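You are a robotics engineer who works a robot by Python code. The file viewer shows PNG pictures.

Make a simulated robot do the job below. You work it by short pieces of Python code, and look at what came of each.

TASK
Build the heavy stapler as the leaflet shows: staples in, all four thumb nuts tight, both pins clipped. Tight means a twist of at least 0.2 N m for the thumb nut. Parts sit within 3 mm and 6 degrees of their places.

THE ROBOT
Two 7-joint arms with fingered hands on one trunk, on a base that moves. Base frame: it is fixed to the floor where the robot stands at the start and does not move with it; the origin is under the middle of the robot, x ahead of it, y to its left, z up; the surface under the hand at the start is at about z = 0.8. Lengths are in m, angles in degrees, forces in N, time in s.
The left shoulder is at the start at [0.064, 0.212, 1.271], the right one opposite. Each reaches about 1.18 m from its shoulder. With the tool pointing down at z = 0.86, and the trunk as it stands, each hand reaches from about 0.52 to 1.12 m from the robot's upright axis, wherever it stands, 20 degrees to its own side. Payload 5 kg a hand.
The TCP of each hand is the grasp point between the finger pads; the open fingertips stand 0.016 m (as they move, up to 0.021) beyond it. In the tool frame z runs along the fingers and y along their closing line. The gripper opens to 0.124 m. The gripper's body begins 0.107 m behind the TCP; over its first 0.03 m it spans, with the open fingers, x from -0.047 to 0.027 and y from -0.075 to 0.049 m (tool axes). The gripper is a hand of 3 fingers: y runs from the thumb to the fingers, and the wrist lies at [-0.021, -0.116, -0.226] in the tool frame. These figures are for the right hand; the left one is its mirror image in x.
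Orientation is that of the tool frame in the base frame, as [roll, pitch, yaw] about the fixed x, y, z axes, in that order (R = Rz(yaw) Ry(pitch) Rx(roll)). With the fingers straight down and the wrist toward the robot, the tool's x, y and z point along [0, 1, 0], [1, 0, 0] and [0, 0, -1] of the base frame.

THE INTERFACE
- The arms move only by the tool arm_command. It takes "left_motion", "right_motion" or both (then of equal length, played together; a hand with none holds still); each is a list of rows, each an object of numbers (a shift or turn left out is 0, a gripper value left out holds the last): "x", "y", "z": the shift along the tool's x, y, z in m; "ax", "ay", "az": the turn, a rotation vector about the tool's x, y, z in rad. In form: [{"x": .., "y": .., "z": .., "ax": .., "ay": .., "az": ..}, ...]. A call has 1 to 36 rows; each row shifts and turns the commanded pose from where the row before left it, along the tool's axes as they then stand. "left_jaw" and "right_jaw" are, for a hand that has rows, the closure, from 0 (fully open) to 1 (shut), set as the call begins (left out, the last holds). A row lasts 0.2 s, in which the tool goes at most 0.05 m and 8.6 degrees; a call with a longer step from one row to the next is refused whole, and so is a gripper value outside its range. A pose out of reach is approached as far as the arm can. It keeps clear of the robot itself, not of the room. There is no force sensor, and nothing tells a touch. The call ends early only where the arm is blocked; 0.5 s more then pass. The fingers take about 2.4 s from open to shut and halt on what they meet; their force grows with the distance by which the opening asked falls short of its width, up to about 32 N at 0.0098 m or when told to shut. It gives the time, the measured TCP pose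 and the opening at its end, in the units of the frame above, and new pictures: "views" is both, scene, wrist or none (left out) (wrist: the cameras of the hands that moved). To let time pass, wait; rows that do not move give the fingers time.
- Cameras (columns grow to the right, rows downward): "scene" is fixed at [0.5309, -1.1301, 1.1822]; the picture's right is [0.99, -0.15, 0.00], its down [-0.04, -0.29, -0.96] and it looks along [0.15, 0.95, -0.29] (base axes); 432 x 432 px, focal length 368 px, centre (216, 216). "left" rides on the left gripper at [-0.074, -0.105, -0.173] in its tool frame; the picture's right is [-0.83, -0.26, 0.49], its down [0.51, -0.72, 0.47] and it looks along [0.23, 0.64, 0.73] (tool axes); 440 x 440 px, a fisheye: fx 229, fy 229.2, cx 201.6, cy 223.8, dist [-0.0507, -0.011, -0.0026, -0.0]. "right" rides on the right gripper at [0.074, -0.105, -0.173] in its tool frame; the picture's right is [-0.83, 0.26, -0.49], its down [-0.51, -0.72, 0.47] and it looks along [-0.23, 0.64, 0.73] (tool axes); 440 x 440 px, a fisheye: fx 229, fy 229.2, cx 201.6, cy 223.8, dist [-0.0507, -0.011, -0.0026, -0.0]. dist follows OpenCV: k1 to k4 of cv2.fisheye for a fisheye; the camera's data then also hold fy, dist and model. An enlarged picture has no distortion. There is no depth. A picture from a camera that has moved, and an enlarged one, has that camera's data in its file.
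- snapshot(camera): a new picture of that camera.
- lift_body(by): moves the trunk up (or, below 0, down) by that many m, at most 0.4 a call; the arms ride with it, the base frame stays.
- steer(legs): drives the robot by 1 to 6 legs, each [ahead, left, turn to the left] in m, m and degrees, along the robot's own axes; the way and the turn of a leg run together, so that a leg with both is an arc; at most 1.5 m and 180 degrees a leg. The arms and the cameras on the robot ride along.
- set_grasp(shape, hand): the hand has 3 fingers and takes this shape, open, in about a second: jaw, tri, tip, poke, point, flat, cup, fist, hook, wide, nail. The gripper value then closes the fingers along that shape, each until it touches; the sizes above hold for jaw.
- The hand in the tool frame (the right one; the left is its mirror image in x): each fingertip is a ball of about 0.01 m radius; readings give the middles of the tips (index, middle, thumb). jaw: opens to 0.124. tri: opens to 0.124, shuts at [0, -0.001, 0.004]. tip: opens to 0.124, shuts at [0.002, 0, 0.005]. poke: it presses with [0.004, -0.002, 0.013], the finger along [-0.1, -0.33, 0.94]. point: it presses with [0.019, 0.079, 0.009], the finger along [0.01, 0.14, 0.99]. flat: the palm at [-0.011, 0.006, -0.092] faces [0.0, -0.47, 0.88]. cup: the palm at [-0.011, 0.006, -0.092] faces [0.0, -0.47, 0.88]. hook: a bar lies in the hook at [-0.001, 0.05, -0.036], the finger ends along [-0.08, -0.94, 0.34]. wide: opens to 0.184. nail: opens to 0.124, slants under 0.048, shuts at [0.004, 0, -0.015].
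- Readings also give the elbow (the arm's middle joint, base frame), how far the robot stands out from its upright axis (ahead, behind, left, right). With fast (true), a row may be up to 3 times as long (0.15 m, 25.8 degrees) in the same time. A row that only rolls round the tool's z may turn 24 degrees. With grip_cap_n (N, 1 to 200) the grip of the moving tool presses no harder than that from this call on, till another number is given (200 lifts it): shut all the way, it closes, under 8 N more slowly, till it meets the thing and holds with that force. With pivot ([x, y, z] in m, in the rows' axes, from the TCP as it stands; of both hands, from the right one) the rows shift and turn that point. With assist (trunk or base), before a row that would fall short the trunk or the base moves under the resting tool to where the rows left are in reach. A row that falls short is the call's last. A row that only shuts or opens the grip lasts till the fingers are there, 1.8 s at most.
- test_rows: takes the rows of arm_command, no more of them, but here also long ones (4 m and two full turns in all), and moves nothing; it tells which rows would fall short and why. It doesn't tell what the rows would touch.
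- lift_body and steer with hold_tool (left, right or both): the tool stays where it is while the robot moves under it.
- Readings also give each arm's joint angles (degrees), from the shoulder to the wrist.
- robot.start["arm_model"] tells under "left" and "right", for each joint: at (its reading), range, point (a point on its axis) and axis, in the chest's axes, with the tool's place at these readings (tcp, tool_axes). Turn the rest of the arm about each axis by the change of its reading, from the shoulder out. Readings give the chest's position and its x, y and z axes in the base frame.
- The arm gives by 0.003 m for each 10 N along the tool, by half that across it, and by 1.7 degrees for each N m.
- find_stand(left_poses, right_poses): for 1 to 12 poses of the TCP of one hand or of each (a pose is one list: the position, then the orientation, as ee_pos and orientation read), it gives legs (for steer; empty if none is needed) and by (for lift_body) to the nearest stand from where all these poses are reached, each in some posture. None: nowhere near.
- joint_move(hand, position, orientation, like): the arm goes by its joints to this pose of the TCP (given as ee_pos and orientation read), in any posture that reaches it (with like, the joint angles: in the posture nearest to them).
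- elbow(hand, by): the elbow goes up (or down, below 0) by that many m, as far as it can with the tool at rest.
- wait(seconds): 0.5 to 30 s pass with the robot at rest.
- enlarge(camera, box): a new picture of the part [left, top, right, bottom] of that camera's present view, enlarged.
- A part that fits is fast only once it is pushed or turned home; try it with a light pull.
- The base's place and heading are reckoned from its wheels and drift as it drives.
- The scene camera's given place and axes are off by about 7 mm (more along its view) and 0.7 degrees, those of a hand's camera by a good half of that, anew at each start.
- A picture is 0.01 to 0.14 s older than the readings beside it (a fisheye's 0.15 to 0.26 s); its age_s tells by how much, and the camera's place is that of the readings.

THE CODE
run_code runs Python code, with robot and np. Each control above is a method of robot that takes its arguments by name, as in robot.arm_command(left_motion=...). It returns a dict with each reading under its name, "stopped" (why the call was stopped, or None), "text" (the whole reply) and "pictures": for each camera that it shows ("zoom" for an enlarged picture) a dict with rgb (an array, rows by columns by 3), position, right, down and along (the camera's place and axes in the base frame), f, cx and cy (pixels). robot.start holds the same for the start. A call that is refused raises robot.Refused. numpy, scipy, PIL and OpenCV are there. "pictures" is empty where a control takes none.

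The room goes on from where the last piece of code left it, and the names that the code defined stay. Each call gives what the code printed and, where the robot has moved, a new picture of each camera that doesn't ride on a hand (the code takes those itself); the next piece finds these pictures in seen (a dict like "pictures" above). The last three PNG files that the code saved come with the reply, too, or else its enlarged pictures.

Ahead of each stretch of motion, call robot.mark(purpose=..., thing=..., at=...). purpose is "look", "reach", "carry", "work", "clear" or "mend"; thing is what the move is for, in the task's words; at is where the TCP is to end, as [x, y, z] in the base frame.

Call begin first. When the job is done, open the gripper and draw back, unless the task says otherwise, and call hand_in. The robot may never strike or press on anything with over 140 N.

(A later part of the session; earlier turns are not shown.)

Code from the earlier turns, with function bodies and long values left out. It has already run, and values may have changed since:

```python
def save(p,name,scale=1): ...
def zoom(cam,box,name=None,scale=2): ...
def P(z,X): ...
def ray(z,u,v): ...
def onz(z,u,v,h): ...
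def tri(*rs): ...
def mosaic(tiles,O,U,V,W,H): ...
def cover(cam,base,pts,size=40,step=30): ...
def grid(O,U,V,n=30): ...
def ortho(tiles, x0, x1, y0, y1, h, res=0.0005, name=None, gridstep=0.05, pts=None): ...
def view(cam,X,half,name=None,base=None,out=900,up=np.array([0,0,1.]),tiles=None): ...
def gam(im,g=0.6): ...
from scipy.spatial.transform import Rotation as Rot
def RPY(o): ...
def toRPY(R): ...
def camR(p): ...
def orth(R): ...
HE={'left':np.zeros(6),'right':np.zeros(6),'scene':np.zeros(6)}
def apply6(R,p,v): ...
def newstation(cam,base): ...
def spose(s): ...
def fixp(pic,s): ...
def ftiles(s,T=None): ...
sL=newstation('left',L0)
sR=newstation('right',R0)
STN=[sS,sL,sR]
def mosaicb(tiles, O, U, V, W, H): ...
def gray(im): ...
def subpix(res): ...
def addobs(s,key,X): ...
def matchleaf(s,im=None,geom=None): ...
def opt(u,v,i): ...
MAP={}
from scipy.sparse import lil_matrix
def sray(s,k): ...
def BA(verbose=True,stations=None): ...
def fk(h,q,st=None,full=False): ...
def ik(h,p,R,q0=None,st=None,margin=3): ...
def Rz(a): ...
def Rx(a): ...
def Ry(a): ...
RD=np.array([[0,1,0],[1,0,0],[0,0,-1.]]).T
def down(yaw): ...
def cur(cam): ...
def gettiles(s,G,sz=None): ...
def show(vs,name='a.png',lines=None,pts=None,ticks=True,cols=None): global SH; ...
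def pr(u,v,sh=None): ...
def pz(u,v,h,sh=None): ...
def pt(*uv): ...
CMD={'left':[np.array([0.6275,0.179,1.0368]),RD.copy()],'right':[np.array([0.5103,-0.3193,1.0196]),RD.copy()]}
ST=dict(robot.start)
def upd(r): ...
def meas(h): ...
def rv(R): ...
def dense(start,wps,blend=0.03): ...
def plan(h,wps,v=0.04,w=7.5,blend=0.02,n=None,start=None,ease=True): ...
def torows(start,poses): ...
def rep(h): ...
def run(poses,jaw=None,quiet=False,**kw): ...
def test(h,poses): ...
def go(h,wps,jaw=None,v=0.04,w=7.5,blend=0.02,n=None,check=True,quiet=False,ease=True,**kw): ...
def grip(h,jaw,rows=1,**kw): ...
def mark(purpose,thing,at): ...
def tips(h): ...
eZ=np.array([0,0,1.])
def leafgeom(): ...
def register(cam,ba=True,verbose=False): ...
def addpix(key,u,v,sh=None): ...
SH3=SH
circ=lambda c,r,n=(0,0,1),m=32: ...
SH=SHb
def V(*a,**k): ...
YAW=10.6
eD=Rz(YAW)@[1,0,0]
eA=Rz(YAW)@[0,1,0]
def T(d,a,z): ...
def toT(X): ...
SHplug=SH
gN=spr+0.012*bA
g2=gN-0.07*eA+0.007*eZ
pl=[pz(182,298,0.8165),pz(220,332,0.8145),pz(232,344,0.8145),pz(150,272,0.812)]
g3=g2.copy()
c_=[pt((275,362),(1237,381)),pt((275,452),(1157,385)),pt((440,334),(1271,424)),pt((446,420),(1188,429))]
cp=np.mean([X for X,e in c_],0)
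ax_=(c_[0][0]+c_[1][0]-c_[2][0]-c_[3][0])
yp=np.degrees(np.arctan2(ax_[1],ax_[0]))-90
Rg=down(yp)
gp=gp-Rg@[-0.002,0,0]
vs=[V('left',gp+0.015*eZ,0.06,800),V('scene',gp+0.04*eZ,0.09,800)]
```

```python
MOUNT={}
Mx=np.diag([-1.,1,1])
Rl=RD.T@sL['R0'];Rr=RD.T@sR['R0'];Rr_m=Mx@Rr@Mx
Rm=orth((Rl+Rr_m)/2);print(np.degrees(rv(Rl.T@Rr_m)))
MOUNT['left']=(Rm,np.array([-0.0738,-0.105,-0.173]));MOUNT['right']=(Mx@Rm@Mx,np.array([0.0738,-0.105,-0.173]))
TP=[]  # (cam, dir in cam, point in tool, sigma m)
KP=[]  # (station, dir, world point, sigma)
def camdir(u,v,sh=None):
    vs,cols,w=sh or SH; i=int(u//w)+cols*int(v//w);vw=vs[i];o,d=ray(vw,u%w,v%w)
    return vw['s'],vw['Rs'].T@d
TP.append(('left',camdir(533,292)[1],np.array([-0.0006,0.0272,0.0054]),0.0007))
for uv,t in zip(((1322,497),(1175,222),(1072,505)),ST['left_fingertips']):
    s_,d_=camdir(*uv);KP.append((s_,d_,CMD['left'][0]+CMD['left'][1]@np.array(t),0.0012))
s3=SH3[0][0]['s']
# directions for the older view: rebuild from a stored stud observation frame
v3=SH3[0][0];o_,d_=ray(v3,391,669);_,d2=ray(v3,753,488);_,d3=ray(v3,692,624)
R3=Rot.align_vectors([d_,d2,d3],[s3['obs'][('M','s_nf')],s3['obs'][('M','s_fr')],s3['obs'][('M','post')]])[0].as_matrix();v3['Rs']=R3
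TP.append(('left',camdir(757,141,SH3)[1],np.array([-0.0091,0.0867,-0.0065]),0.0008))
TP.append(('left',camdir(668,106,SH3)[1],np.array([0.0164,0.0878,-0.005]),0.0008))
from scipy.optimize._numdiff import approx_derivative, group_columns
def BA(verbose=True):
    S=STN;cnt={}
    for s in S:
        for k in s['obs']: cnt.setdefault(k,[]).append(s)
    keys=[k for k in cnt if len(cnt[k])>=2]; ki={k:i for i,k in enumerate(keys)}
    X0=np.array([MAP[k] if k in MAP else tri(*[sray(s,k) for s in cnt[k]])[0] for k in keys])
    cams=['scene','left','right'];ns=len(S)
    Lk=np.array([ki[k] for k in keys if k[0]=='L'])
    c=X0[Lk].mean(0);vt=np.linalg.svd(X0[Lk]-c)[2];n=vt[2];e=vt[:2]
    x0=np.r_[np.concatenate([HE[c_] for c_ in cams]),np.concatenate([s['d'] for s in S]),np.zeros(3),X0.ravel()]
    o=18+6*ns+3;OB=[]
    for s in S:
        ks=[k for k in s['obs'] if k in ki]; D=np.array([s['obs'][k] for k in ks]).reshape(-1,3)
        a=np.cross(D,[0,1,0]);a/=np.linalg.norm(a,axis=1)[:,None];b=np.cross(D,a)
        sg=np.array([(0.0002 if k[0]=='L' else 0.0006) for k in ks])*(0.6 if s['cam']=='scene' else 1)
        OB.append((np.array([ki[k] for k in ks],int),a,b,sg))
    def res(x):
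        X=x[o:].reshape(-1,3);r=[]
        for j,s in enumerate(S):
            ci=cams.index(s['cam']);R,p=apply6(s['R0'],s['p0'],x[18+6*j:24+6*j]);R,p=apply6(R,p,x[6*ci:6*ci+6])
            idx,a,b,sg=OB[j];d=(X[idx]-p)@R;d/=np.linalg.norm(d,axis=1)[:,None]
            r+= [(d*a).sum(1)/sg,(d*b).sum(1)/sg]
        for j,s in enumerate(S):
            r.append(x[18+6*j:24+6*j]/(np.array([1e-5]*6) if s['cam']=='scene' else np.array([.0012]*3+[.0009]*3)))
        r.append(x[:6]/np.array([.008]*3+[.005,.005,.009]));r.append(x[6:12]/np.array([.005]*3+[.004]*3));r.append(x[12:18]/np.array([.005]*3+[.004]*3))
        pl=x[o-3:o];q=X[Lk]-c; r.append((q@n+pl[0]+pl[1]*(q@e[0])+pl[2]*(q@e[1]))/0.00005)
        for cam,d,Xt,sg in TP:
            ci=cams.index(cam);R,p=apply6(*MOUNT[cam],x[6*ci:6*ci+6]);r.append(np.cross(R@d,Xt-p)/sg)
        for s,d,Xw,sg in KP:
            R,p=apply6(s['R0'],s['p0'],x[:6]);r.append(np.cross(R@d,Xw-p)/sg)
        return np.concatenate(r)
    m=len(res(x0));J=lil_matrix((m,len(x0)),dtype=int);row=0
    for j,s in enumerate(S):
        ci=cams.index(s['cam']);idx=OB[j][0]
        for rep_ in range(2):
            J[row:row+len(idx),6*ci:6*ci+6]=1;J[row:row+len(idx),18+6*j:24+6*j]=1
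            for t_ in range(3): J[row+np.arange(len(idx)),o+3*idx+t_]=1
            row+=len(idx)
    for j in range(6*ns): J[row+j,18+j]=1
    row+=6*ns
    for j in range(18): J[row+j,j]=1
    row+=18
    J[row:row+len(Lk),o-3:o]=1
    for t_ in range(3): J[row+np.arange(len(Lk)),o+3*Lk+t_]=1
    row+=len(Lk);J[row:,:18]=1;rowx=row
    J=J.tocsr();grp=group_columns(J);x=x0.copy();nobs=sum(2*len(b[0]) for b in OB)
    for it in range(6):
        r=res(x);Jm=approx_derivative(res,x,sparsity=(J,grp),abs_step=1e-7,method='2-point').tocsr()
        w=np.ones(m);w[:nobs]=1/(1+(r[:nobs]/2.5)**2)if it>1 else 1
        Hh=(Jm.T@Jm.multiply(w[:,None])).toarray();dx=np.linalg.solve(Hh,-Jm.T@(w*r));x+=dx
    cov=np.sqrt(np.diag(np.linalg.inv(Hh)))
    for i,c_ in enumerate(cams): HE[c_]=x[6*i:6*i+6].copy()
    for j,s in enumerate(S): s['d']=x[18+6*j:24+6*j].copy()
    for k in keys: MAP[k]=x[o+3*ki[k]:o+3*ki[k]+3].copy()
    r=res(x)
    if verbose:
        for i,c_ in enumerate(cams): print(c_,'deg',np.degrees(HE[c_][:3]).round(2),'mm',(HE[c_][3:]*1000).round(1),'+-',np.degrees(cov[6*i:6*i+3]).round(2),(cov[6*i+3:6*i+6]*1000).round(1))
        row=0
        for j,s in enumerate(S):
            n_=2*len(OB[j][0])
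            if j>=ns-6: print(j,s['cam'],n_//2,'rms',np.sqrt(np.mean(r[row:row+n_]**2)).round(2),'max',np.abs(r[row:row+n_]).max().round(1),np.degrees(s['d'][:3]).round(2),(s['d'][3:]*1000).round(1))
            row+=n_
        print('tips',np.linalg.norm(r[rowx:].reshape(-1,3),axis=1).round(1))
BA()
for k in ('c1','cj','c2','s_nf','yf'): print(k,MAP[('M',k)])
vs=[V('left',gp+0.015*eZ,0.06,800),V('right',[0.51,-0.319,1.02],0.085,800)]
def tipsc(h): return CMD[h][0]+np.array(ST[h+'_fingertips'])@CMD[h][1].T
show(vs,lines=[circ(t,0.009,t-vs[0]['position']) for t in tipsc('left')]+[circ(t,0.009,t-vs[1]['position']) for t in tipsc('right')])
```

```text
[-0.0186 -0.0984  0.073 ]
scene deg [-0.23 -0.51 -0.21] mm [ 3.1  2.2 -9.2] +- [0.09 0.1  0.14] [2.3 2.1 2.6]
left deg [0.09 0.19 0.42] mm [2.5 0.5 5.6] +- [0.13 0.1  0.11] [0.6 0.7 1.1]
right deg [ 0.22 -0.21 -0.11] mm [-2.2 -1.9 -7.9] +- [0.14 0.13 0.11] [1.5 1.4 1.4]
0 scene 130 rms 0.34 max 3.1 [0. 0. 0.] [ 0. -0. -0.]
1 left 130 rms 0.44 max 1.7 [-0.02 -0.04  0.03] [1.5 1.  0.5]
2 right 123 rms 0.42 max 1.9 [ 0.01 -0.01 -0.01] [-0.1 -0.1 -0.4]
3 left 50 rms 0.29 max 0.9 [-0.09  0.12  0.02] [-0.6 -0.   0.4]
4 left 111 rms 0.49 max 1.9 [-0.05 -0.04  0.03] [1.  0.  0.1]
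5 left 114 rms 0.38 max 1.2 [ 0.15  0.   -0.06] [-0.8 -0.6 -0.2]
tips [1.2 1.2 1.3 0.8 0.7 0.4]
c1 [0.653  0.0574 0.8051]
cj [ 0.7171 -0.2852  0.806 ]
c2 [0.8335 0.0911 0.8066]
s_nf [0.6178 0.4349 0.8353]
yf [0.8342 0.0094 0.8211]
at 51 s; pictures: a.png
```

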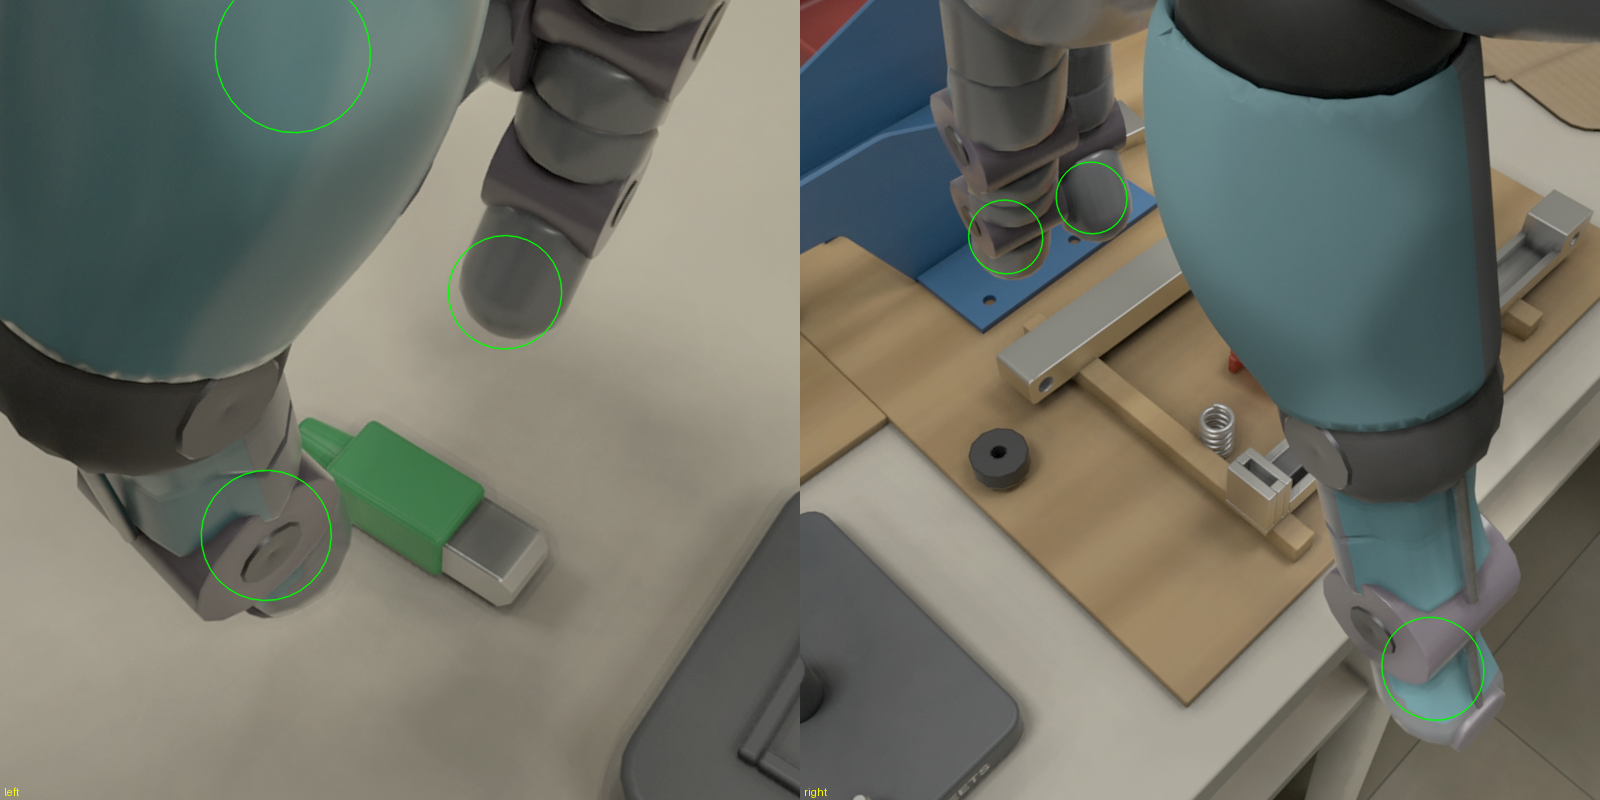

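```python
TP.append(('right',camdir(1012,243)[1],np.array([0.0088,0.0713,0.0044]),0.0008))
TP.append(('right',camdir(1096,205)[1],np.array([-0.0161,0.0716,0.0048]),0.0008))
s_=SH[0][0]['s'];dplug=camdir(410,475)[1]
BA(False);print(HE['right'],MAP[('M','c1')],MAP[('M','cj')])
ZB=MAP[('M','c1')][2]
cp2=cp+np.array([0,0.0022,-0.0018])
R_,p_=spose(s_);d_=R_@dplug;print('plug',cp2,p_+d_*(cp2[2]-p_[2])/d_[2])
gp=np.array([cp2[0]+0.0012,cp2[1],0.8172])
mark('mend','green plug',gp)
go('left',[(gp,None)],v=0.01)
grip('left',1.0,grip_cap_n=10)
print(ST['left_fingertips'])
go('left',[(gp+0.008*eZ,None)],v=0.006)
vs=[V('left',gp,0.05,700),V('scene',gp,0.05,700)];show(vs)
```

```text
[ 0.004  -0.0033 -0.0027 -0.0009 -0.0021 -0.0084] [0.6531 0.057  0.8054] [ 0.7173 -0.2859  0.8064]
plug [0.5412 0.067  0.8117] [0.5429 0.0666 0.8117]
left t=52.6 cmd [0.5424 0.067  0.8172] meas-cmd mm [ 0.6 -0.6  0.6] deg [ 0.15  0.24 -0.06] w 0.0342 q [36.4, 22.1, -39.2, 130.4, -5.0, -103.1, 52.9]
["left joints allow a turn about the tool's z of: [270.0, -70.0]"]
left t=54.6 cmd [0.5424 0.067  0.8172] meas-cmd mm [ 0.5 -0.6  0.8] deg [ 0.06  0.22 -0.06] w 0.0088 q [36.3, 22.1, -39.2, 130.4, -5.0, -103.1, 52.8]
["left joints allow a turn about the tool's z of: [270.0, -70.0]"]
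[[-0.0027, 0.0142, 0.0056], [0.0123, -0.0052, -0.064], [0.0016, -0.0149, 0.0023]]
left t=55.5 cmd [0.5424 0.067  0.8252] meas-cmd mm [-1.1 -1.3  0.8] deg [ 0.06  0.22 -0.06] w 0.0075 q [36.8, 21.8, -39.1, 131.0, -4.9, -104.2, 52.5]
["left joints allow a turn about the tool's z of: [270.0, -70.0]"]
at 56 s; pictures: scene, a.png
```

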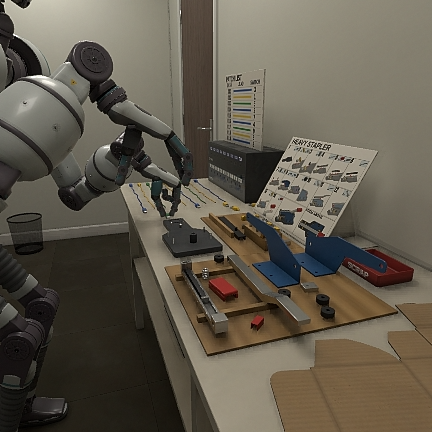

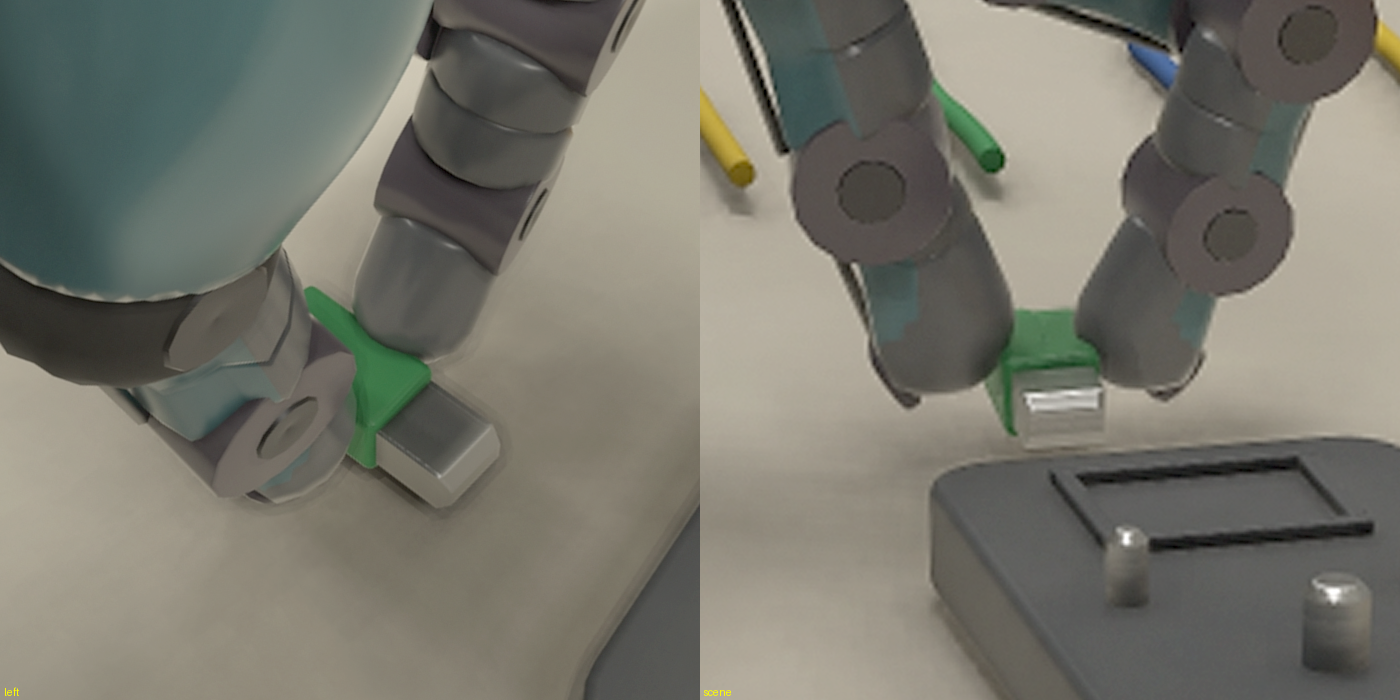

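```python
def wray(u,v,sh=None):
    s,d=camdir(u,v,sh);R,p=spose(s);return p,R@d
def pr(u,v,sh=None): return wray(u,v,sh)
orig=pz(290,305,0.812,SHplug);print(orig,toT(orig))
tp=np.array([orig[0],orig[1],0.8175]);Rp=down(YAW+0.5)
mark('mend','green plug',tp)
go('left',[(tp+0.008*eZ,Rp,0.03),(tp,None,0.005)],blend=0.004)
grip('left',0.72)
vs=[V('left',tp,0.05,700),V('scene',tp,0.05,700)];show(vs)
```

```text
[0.5382 0.1827 0.812 ] [0.5626 0.0805 0.812 ]
left t=57.4 cmd [0.5382 0.1827 0.8175] meas-cmd mm [-1.1  0.3  0.6] deg [-0.02  0.1  -0.1 ] w 0.0078 q [29.5, 34.7, -27.1, 134.5, 6.4, -94.6, 50.4]
["left joints allow a turn about the tool's z of: [260.0, -80.0]"]
left t=59.2 cmd [0.5382 0.1827 0.8175] meas-cmd mm [-1.1  0.8  0.2] deg [-0.04  0.2  -0.1 ] w 0.0336 q [29.4, 34.7, -27.2, 134.5, 6.3, -94.6, 50.4]
["left joints allow a turn about the tool's z of: [260.0, -80.0]"]
at 59 s; pictures: scene, a.png
```

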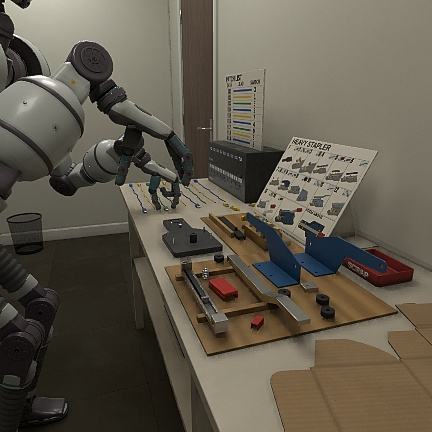

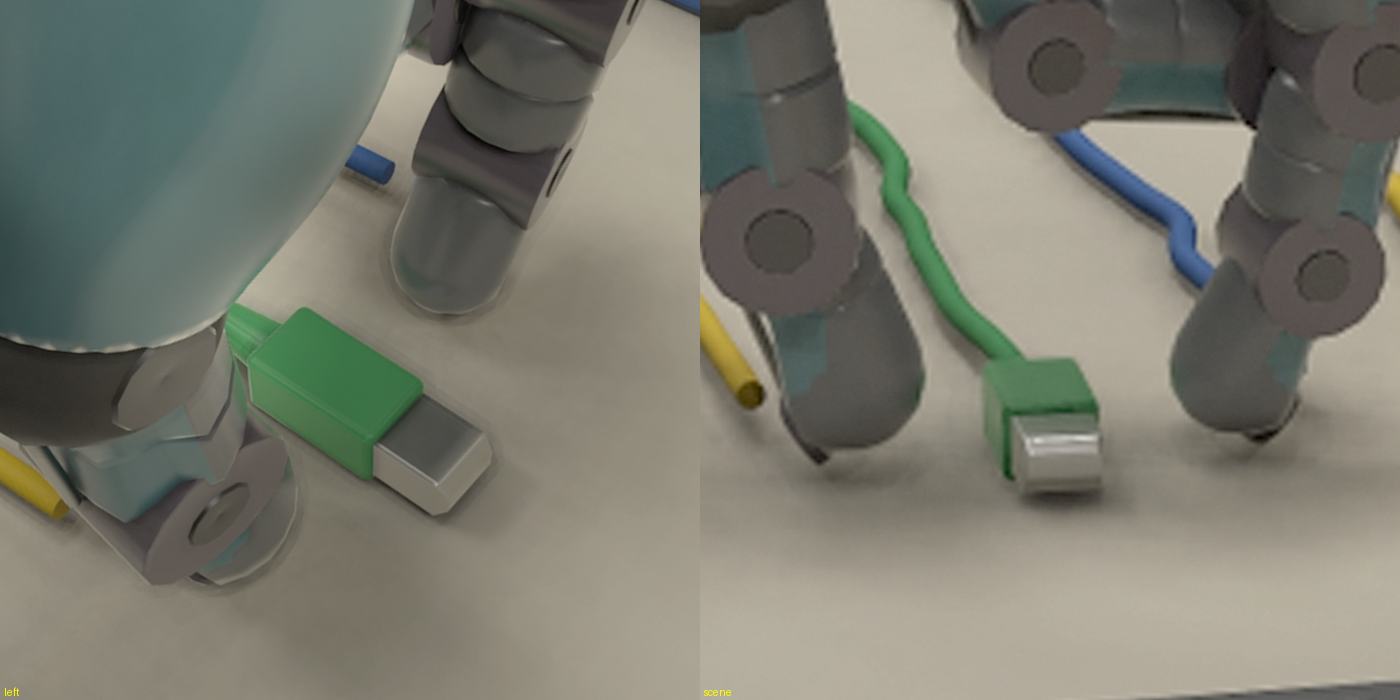

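```python
_cur=cur
def cur(cam):
    s=_cur(cam)
    if cam!='scene' and 'cmd' not in s: s['cmd']=(CMD[cam][0].copy(),CMD[cam][1].copy())
    return s
def toolpose(s):
    """tool pose implied by a registered station"""
    R,p=apply6(s['R0'],s['p0'],s['d']);Rm_,pm=MOUNT[s['cam']];Rt=R@Rm_.T;return p-Rt@pm,Rt
def track(s):
    p,R=toolpose(s);print(s['cam'],'true-cmd mm',((p-s['cmd'][0])*1000).round(1),'deg',np.degrees(rv(R@s['cmd'][1].T)).round(2))
s1=register('right',ba=False);s2=register('left',verbose=True);track(s1);track(s2)
Xb=T(0.556,-0.22,0.82)
vs=[V('right',Xb,0.15,950,up=eD),V('scene',Xb,0.095,950)];show(vs)
```

```text
right leaflet points 115 tiles 12
left leaflet points 77 tiles 10
scene deg [-0.28 -0.52 -0.23] mm [  3.6   1.2 -12.6] +- [0.08 0.09 0.13] [2.  1.9 1.8]
left deg [0.1  0.19 0.37] mm [2.7 0.3 4.5] +- [0.12 0.1  0.1 ] [0.6 0.6 0.8]
right deg [ 0.24 -0.11 -0.15] mm [-1.4 -2.1 -8.8] +- [0.13 0.12 0.09] [0.8 0.8 1.1]
2 right 123 rms 0.39 max 2.0 [ 0.01 -0.08  0.01] [ 0.2  0.5 -0.3]
3 left 50 rms 0.28 max 0.7 [-0.11  0.13  0.03] [-1.3  0.2  0.9]
4 left 111 rms 0.56 max 1.9 [-0.03 -0.04  0.03] [ 1.4 -0.3  0.3]
5 left 114 rms 0.37 max 1.5 [ 0.16  0.   -0.06] [-0.5 -0.5  0. ]
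6 right 115 rms 0.48 max 1.5 [ 0.    0.04 -0.01] [-1.2 -0.5 -0. ]
7 left 77 rms 0.4 max 1.2 [ 0.02  0.   -0.01] [ 0.6 -0.7 -1.1]
tips [1.3 0.8 1.2 0.3 0.7 0.8 0.9 0.3]
right true-cmd mm [-0.9 -0.5  0. ] deg [-0.03  0.05 -0.01]
left true-cmd mm [0.4 0.6 0.2] deg [-0.04  0.04 -0.13]
at 59 s; pictures: a.png
```

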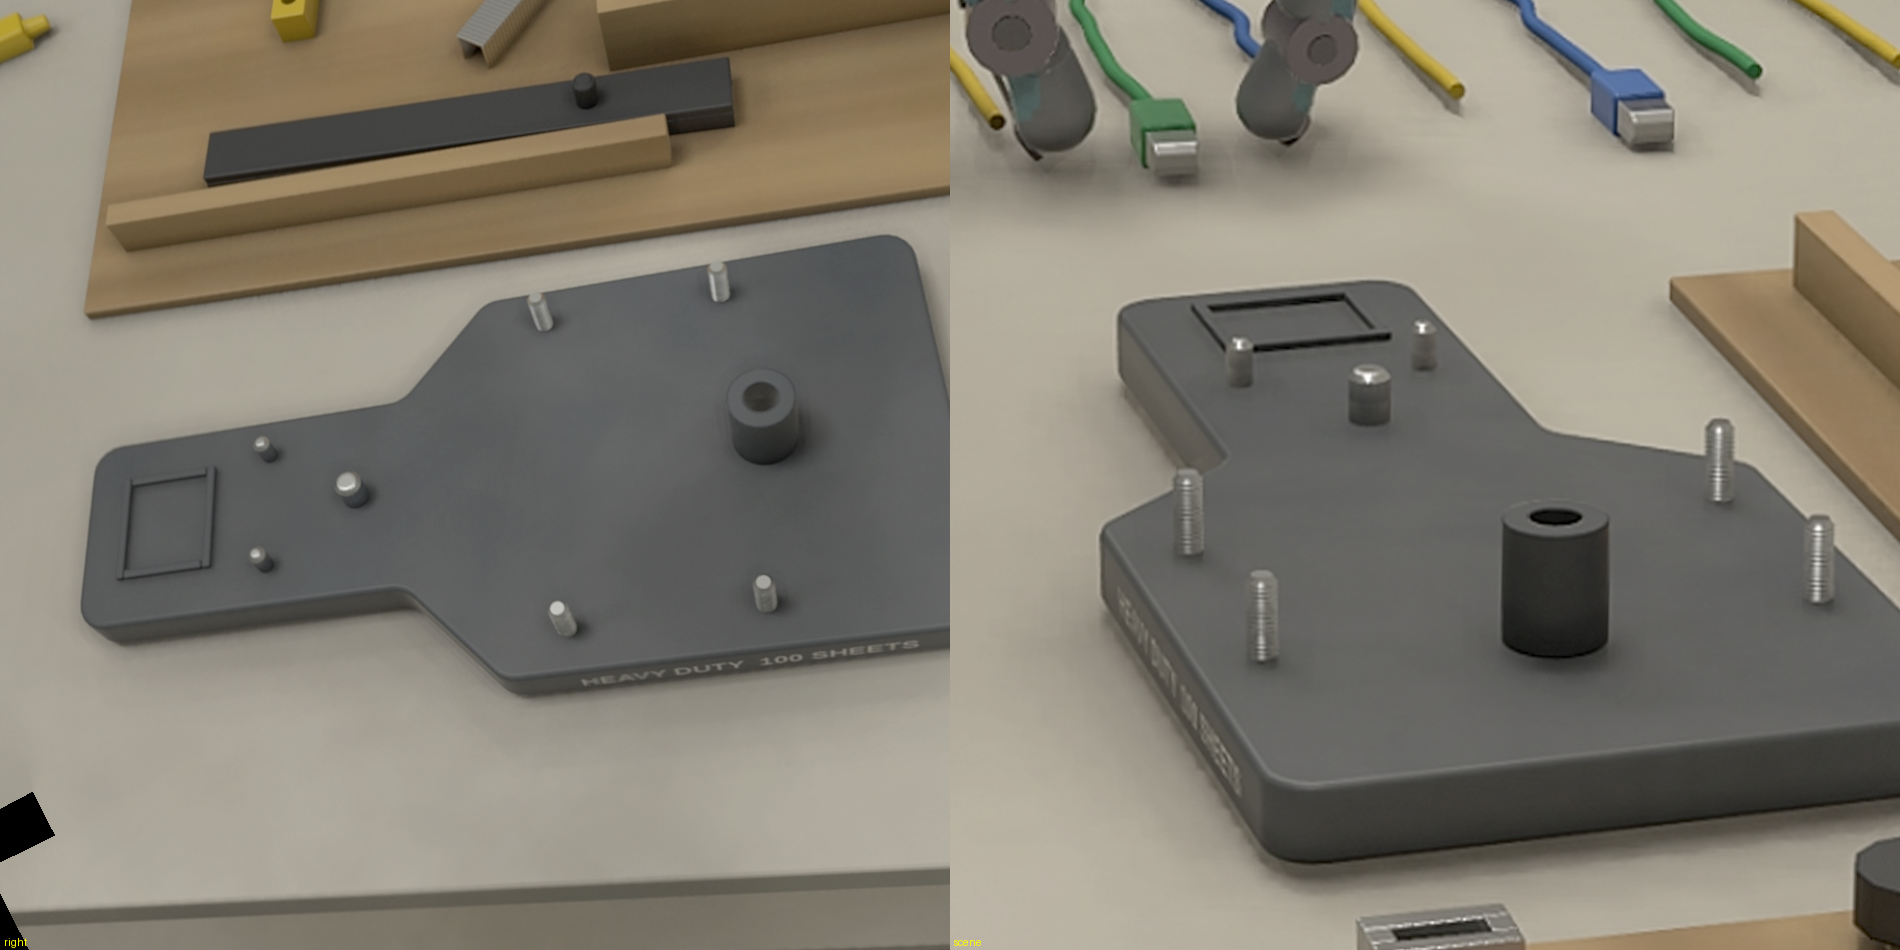

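```python
F={'s_nf':((558,609),(1188,474)),'s_nr':((764,583),(1262,576)),'s_ff':((536,298),(1719,423)),'s_fr':((717,267),(1820,519)),'spr':((347,482),(1369,371)),'pegf':((262,442),(1423,324)),'pegn':((256,553),(1239,341)),'post':((761,397),(1555,517))}
def addpix(key,u,v,sh=None):
    s,d=camdir(u,v,sh);s['obs'][key]=d
for k,v in F.items():
    for uv in v: addpix(('B',k),*uv)
BA(False)
for k in F: print(k,MAP[('B',k)],toT(MAP[('B',k)]))
print([ (k,MAP[('M',k)]) for k in ('c1','cj','c2','yf','yn')])
vs=[V('scene',[0.83,-0.505,0.81],0.035,640),V('right',[0.83,-0.505,0.81],0.045,640,up=eD),V('left',[0.83,-0.505,0.81],0.045,640,s=sL,T=sL['tiles'],up=eD)];show(vs)
```

```text
s_nf [ 0.5392 -0.1511  0.8341] [ 0.5022 -0.2477  0.8341]
s_nr [ 0.552  -0.2078  0.8341] [ 0.5043 -0.3058  0.8341]
s_ff [ 0.6444 -0.1273  0.8345] [ 0.61   -0.2437  0.8345]
s_fr [ 0.6574 -0.1838  0.8345] [ 0.6124 -0.3016  0.8345]
spr [ 0.5774 -0.0759  0.8294] [ 0.5536 -0.1808  0.8294]
pegf [ 0.5903 -0.0428  0.8287] [ 0.5723 -0.1506  0.8287]
pegn [ 0.5513 -0.051   0.8283] [ 0.5325 -0.1515  0.8283]
post [ 0.6062 -0.2025  0.8428] [ 0.5586 -0.3106  0.8428]
[('c1', array([0.653 , 0.0568, 0.8054])), ('cj', array([ 0.7174, -0.2864,  0.8064])), ('c2', array([0.834 , 0.0907, 0.8068])), ('yf', array([0.8346, 0.0088, 0.8214])), ('yn', array([0.7951, 0.0031, 0.8212]))]
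at 59 s; pictures: a.png
```

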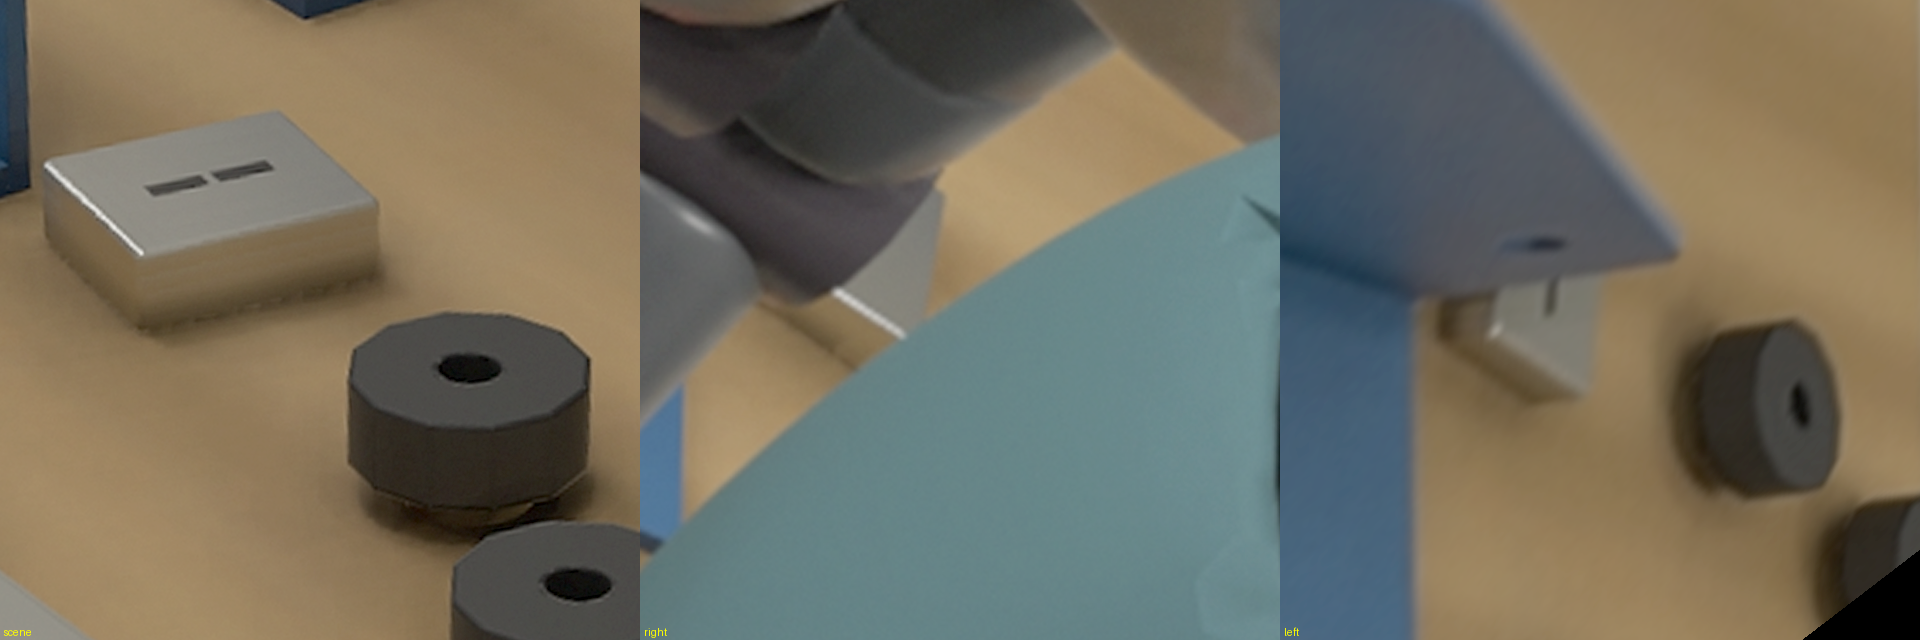

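```python
ZB=0.8063
def height(top,bot,z0,sh=None):
    B=pz(*bot,z0,sh);o,d=pr(*top,sh);t=((B-o)[:2]@d[:2])/(d[:2]@d[:2]);return (o+t*d)[2]-z0,B
print(height((141,258),(141,328),ZB),height((378,205),(378,272),ZB))
anv=[pz(u,v,ZB+0.008) for u,v in ((44,160),(278,111),(379,205),(142,258))]
for x in anv: print(x,toT(x))
print([np.linalg.norm(anv[i]-anv[i-1]) for i in range(4)])
print('nut',pt((470,368),(1801,404)))
vS=V('scene',[0.80,-0.43,0.85],0.16,1300);show([vS])
```

```text
(np.float64(0.008700372397863365), array([ 0.8143, -0.4921,  0.8063])) (np.float64(0.008417990305643053), array([ 0.8436, -0.4911,  0.8063]))
[ 0.8146 -0.4644  0.8143] [ 0.7153 -0.6063  0.8143]
[ 0.8437 -0.4642  0.8143] [ 0.7439 -0.6115  0.8143]
[ 0.8441 -0.4904  0.8143] [ 0.7395 -0.6373  0.8143]
[ 0.815  -0.4909  0.8143] [ 0.7108 -0.6325  0.8143]
[np.float64(0.02655098923977023), np.float64(0.029110895894514304), np.float64(0.026158439826280768), np.float64(0.029085243662231985)]
nut (array([ 0.8303, -0.5417,  0.8221]), [0.0001, 0.0001])
at 59 s; pictures: a.png
```

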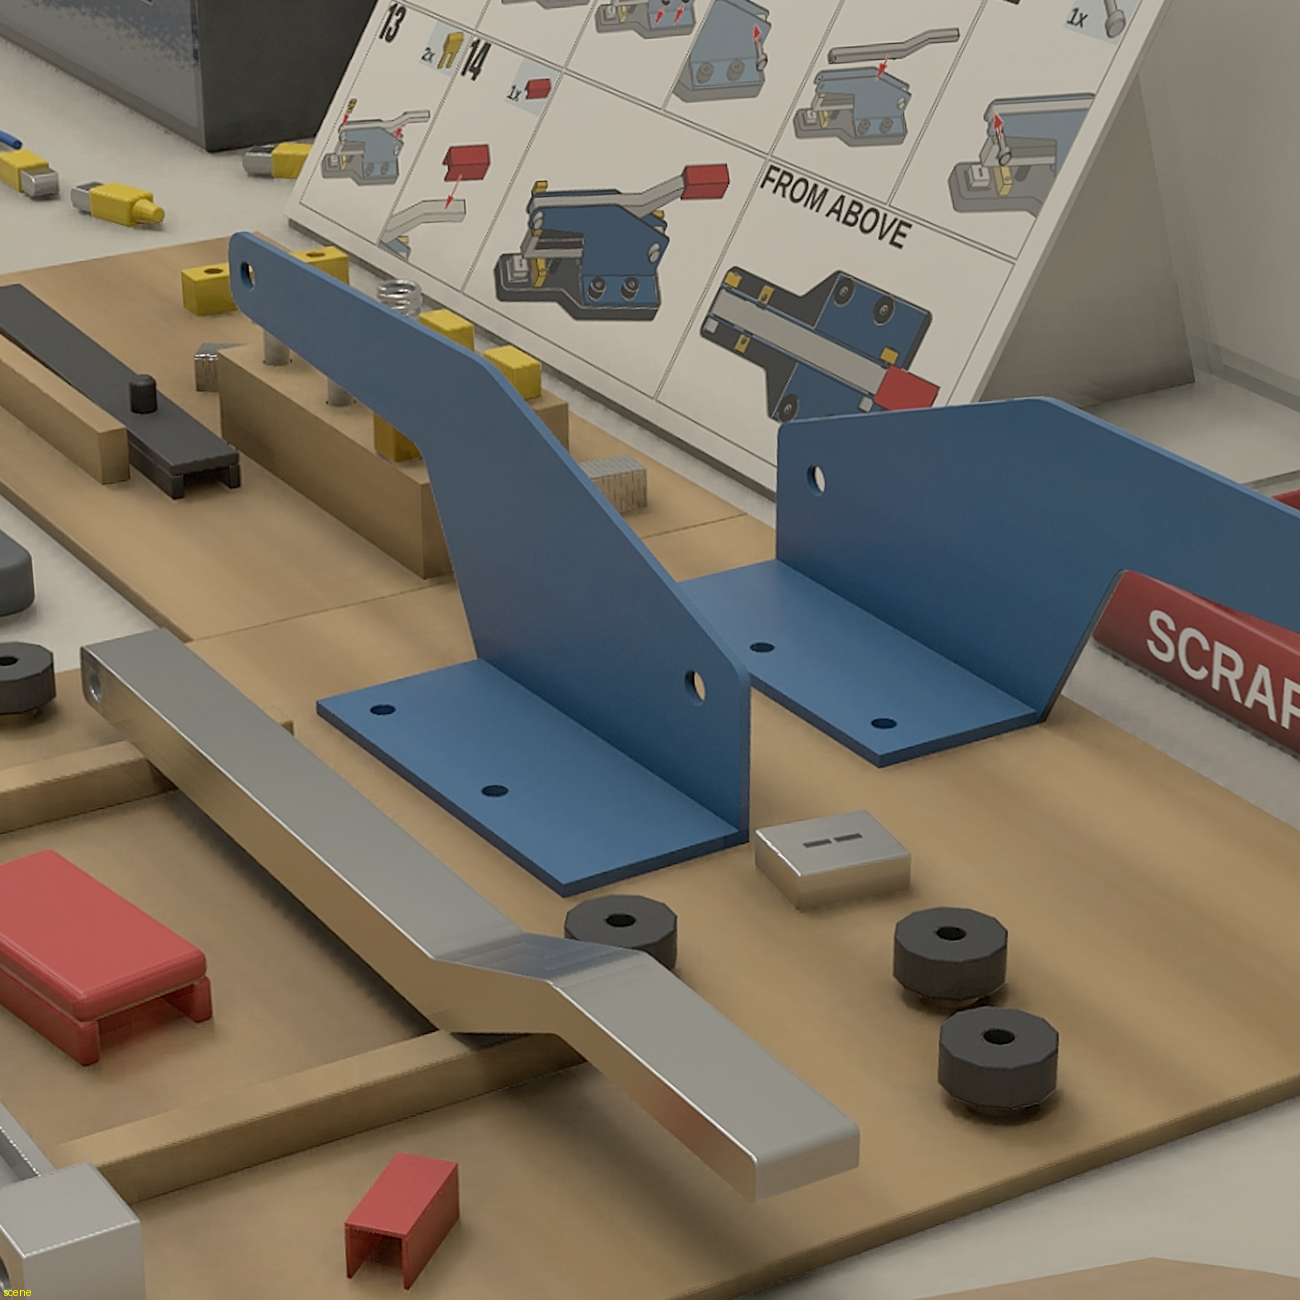

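```python
def both(wl,wr,jl=None,jr=None,**kw):
    pk={k:kw.pop(k) for k in ('v','w','blend') if k in kw}
    a=plan('left',wl,**pk);b=plan('right',wr,**pk);n=max(len(a),len(b))
    if not(test('left',a) and test('right',b)): raise RuntimeError('reach')
    return run({'left':a,'right':b},{'left':jl,'right':jr},**kw)
def jw(w,full=0.124): return 1-w/full
yb_=(MAP[('M','yf')]+MAP[('M','yn')])/2;dv=MAP[('M','yf')]-MAP[('M','yn')];yawY=np.degrees(np.arctan2(dv[1],dv[0]))
gY=np.array([yb_[0],yb_[1],0.8215]);gA=np.mean(anv,0);gA[2]=0.8063;print(gY,yawY,gA)
mark('reach','yellow bar and anvil',gY)
upd(robot.set_grasp(shape='nail',hand='right'))
both([(CMD['left'][0]+[0.01,-0.005,0.05],None),(gY+[-0.03,0.015,0.06],down(yawY)),(gY+0.028*eZ,None,0.02)],[([0.79,-0.48,0.95],down(0.7)),(gA+0.045*eZ,None,0.025)],jl=jw(0.072),jr=jw(0.041))
print(ST['left_fingertips'],ST['right_fingertips'])
sl=register('left',ba=False);sr=register('right',verbose=True);track(sl);track(sr)
vs=[V('left',gY,0.05,640),V('right',gA+0.02*eZ,0.05,640),V('scene',gA+0.05*eZ,0.07,640)];show(vs)
```

```text
[0.8149 0.0059 0.8215] 8.283969688612357 [ 0.8293 -0.4775  0.8063]
left t=64.3 cmd [0.8149 0.0059 0.8495] meas-cmd mm [ 0.6 -1.   1.3] deg [-0.03  0.2   0.02] w 0.073 q [64.0, 11.8, -40.5, 91.8, 7.2, -89.6, 46.9]
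right t=64.3 cmd [ 0.8293 -0.4775  0.8513] meas-cmd mm [-0.7 -1.  -2.2] deg [-0.1  0.2 -0. ] w 0.0416 q [55.7, 41.8, -14.9, 82.9, 41.6, -69.4, 5.9]
["left joints allow a turn about the tool's z of: [210.0, -80.0]", "right joints allow a turn about the tool's z of: [160.0, -100.0]"]
[[-0.0006, 0.0456, 0.0052], [0.012, -0.0036, -0.0567], [0.0001, -0.0474, 0.004]] [[0.005, 0.0312, -0.0142], [-0.0129, -0.0041, -0.0563], [0.0031, -0.0317, -0.0168]]
left leaflet points 96 tiles 38
right leaflet points 55 tiles 11
scene deg [-0.29 -0.48 -0.17] mm [  2.5   1.1 -12.7] +- [0.08 0.07 0.09] [1.7 1.7 1.4]
left deg [0.06 0.26 0.44] mm [2.4 0.1 4.5] +- [0.09 0.09 0.07] [0.5 0.5 0.8]
right deg [ 0.17 -0.1  -0.15] mm [-1.6 -2.4 -8.9] +- [0.1  0.09 0.08] [0.6 0.7 0.9]
4 left 111 rms 0.56 max 2.2 [-0.02 -0.06  0.01] [ 1.6 -0.   0.2]
5 left 114 rms 0.39 max 1.7 [ 0.17 -0.01 -0.08] [-0.4 -0.4 -0.1]
6 right 123 rms 0.51 max 1.8 [-0.    0.03 -0.01] [-1.  -0.4 -0.1]
7 left 77 rms 0.43 max 1.2 [ 0.04 -0.01 -0.02] [ 0.7 -0.5 -1.1]
8 left 96 rms 0.43 max 1.9 [-0.07  0.07  0.11] [-0.9 -0.6 -0.2]
9 right 55 rms 0.57 max 2.2 [-0.01  0.02 -0.02] [-0.5 -0.3  0.2]
tips [1.4 0.7 1.2 0.4 0.8 0.8 0.9 0.3]
left true-cmd mm [0.7 0.  1.6] deg [-0.17  0.07  0.1 ]
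right true-cmd mm [-0.5 -1.4 -1.4] deg [ 0.02  0.24 -0.08]
at 64 s; pictures: scene, a.png
```

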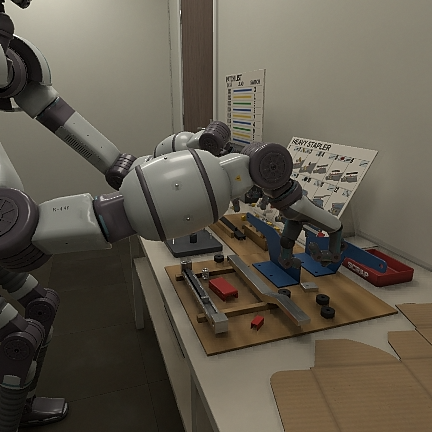

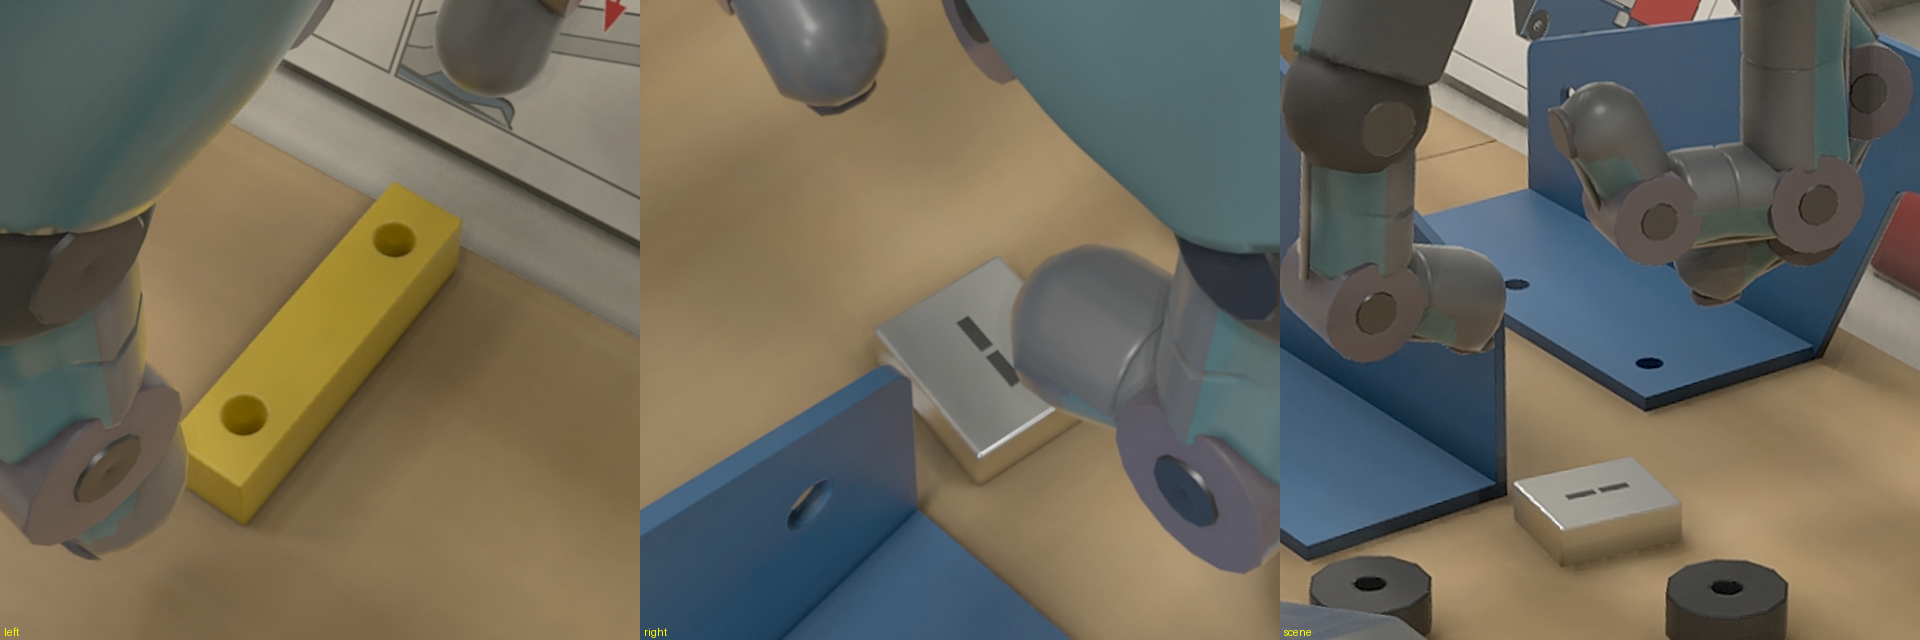

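```python
A_=[pt((874,332),(1633,458)),pt((999,256),(1681,496)),pt((981,456),(1513,481))]
for X,e in A_: print(X,e)
print('wall foot',pt((917,510),(1500,484)),'nut2',pz(1371,583,0.8221))
for k,uv in (('yf',(394,240)),('yn',(244,414))): print(k,pz(*uv,0.8213),MAP[('M',k)]);addpix(('M',k),*uv)
for uv in ((397,183),(462,220),(243,485)): print(toT(pz(*uv,0.8213)),pz(*uv,0.8213))
print(height((243,485),(245,524),ZB),ST['right_elbow'],ST['left_elbow'])
for k,t in zip(('thumb','index'),(tips('right')[2],tips('right')[0])): print(k,t)
```

```text
[ 0.8413 -0.4685  0.8159] [0.0003, 0.0003]
[ 0.8413 -0.4935  0.8177] [0.0005, 0.0005]
[ 0.8118 -0.4694  0.8168] [0.0001, 0.0001]
wall foot (array([ 0.813 , -0.4579,  0.8103]), [0.0003, 0.0003]) nut2 [ 0.7624 -0.5104  0.8221]
yf [0.8343 0.0082 0.8213] [0.8345 0.0085 0.8212]
yn [0.795  0.0024 0.8213] [0.795  0.0028 0.8209]
[ 0.8317 -0.1396  0.8213] [0.8432 0.0158 0.8213]
[ 0.8312 -0.1524  0.8213] [0.845  0.0031 0.8213]
[ 0.7722 -0.1506  0.8213] [ 0.7867 -0.006   0.8213]
(np.float64(0.013552725584933478), array([ 0.7869, -0.0052,  0.8063])) [0.2819, -0.523, 0.9783] [0.3877, 0.2854, 0.9251]
thumb [ 0.7969 -0.4758  0.866 ]
index [ 0.8598 -0.4731  0.8632]
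at 64 s; pictures: none, as the robot has not moved
```

```python
gA=np.array([0.8266+0.0005,-0.4815+0.001,0.822]);gY2=np.array([0.8150,0.0053,0.8203])
mark('reach','yellow bar and anvil',gA)
upd(robot.set_grasp(shape='tip',hand='right'))
run({'left':plan('left',[(gY2+0.02*eZ,None)],n=7),'right':plan('right',[(gA+0.02*eZ,down(1))],n=7)},{'right':jw(0.045)},quiet=True)
print(ST['right_fingertips'],ST['right_gripper_width'])
both([(gY2,None)],[(gA,None)],v=0.008)
run({'left':[tuple(CMD['left'])],'right':[tuple(CMD['right'])]},{'left':1,'right':1},grip_cap_n=12)
print(ST['left_fingertips'],ST['right_fingertips'])
mark('carry','yellow bar and anvil',gY2+0.03*eZ)
both([(gY2+0.03*eZ,None)],[(gA+0.03*eZ,None)],v=0.01)
vs=[V('left',gY2+0.025*eZ,0.05,640),V('right',gA+0.02*eZ,0.04,640),V('scene',gA+0.025*eZ,0.04,640)];show(vs)
```

```text
["left joints allow a turn about the tool's z of: [210.0, -80.0]", "right joints allow a turn about the tool's z of: [170.0, -100.0]"]
[[0.0011, 0.0323, 0.0046], [-0.0134, -0.0043, -0.0572], [-0.0005, -0.0323, 0.0044]] 0.0442
left t=70.7 cmd [0.815  0.0053 0.8203] meas-cmd mm [0.5 0.4 0.7] deg [-0.14  0.28  0.02] w 0.0737 q [62.4, 11.7, -40.9, 90.0, 6.2, -86.7, 47.3]
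right t=70.7 cmd [ 0.8271 -0.4805  0.822 ] meas-cmd mm [ 0.4 -2.   0.5] deg [0.1 0.  0.1] w 0.0418 q [54.2, 41.3, -14.9, 81.2, 41.7, -66.5, 4.4]
["left joints allow a turn about the tool's z of: [210.0, -90.0]", "right joints allow a turn about the tool's z of: [160.0, -100.0]"]
left t=72.7 cmd [0.815  0.0053 0.8203] meas-cmd mm [0.5 0.3 0.9] deg [-0.23  0.17  0.02] w 0.0542 q [62.5, 11.7, -40.8, 90.0, 6.3, -86.8, 47.2]
right t=72.7 cmd [ 0.8271 -0.4805  0.822 ] meas-cmd mm [ 0.7 -1.8  0.2] deg [0.1 0.1 0.1] w 0.0256 q [54.3, 41.3, -14.9, 81.1, 41.7, -66.6, 4.4]
["left joints allow a turn about the tool's z of: [210.0, -90.0]", "right joints allow a turn about the tool's z of: [160.0, -100.0]"]
[[-0.0001, 0.0341, 0.0048], [0.013, -0.0047, -0.0648], [-0.0003, -0.0408, 0.0043]] [[0.0015, 0.0216, 0.0052], [-0.0125, -0.0054, -0.0671], [-0.0001, -0.0224, 0.0027]]
left t=74.1 cmd [0.815  0.0053 0.8503] meas-cmd mm [-0.2 -0.5 -0.4] deg [-0.2  -0.03  0.12] w 0.054 q [64.1, 12.0, -40.8, 91.8, 7.3, -89.5, 47.2]
right t=74.1 cmd [ 0.8271 -0.4805  0.852 ] meas-cmd mm [-1.2 -0.4 -0.8] deg [-0.   0.2 -0. ] w 0.0249 q [55.5, 42.1, -14.6, 83.1, 42.2, -69.4, 5.3]
["left joints allow a turn about the tool's z of: [210.0, -80.0]", "right joints allow a turn about the tool's z of: [170.0, -110.0]"]
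at 74 s; pictures: scene, a.png
```

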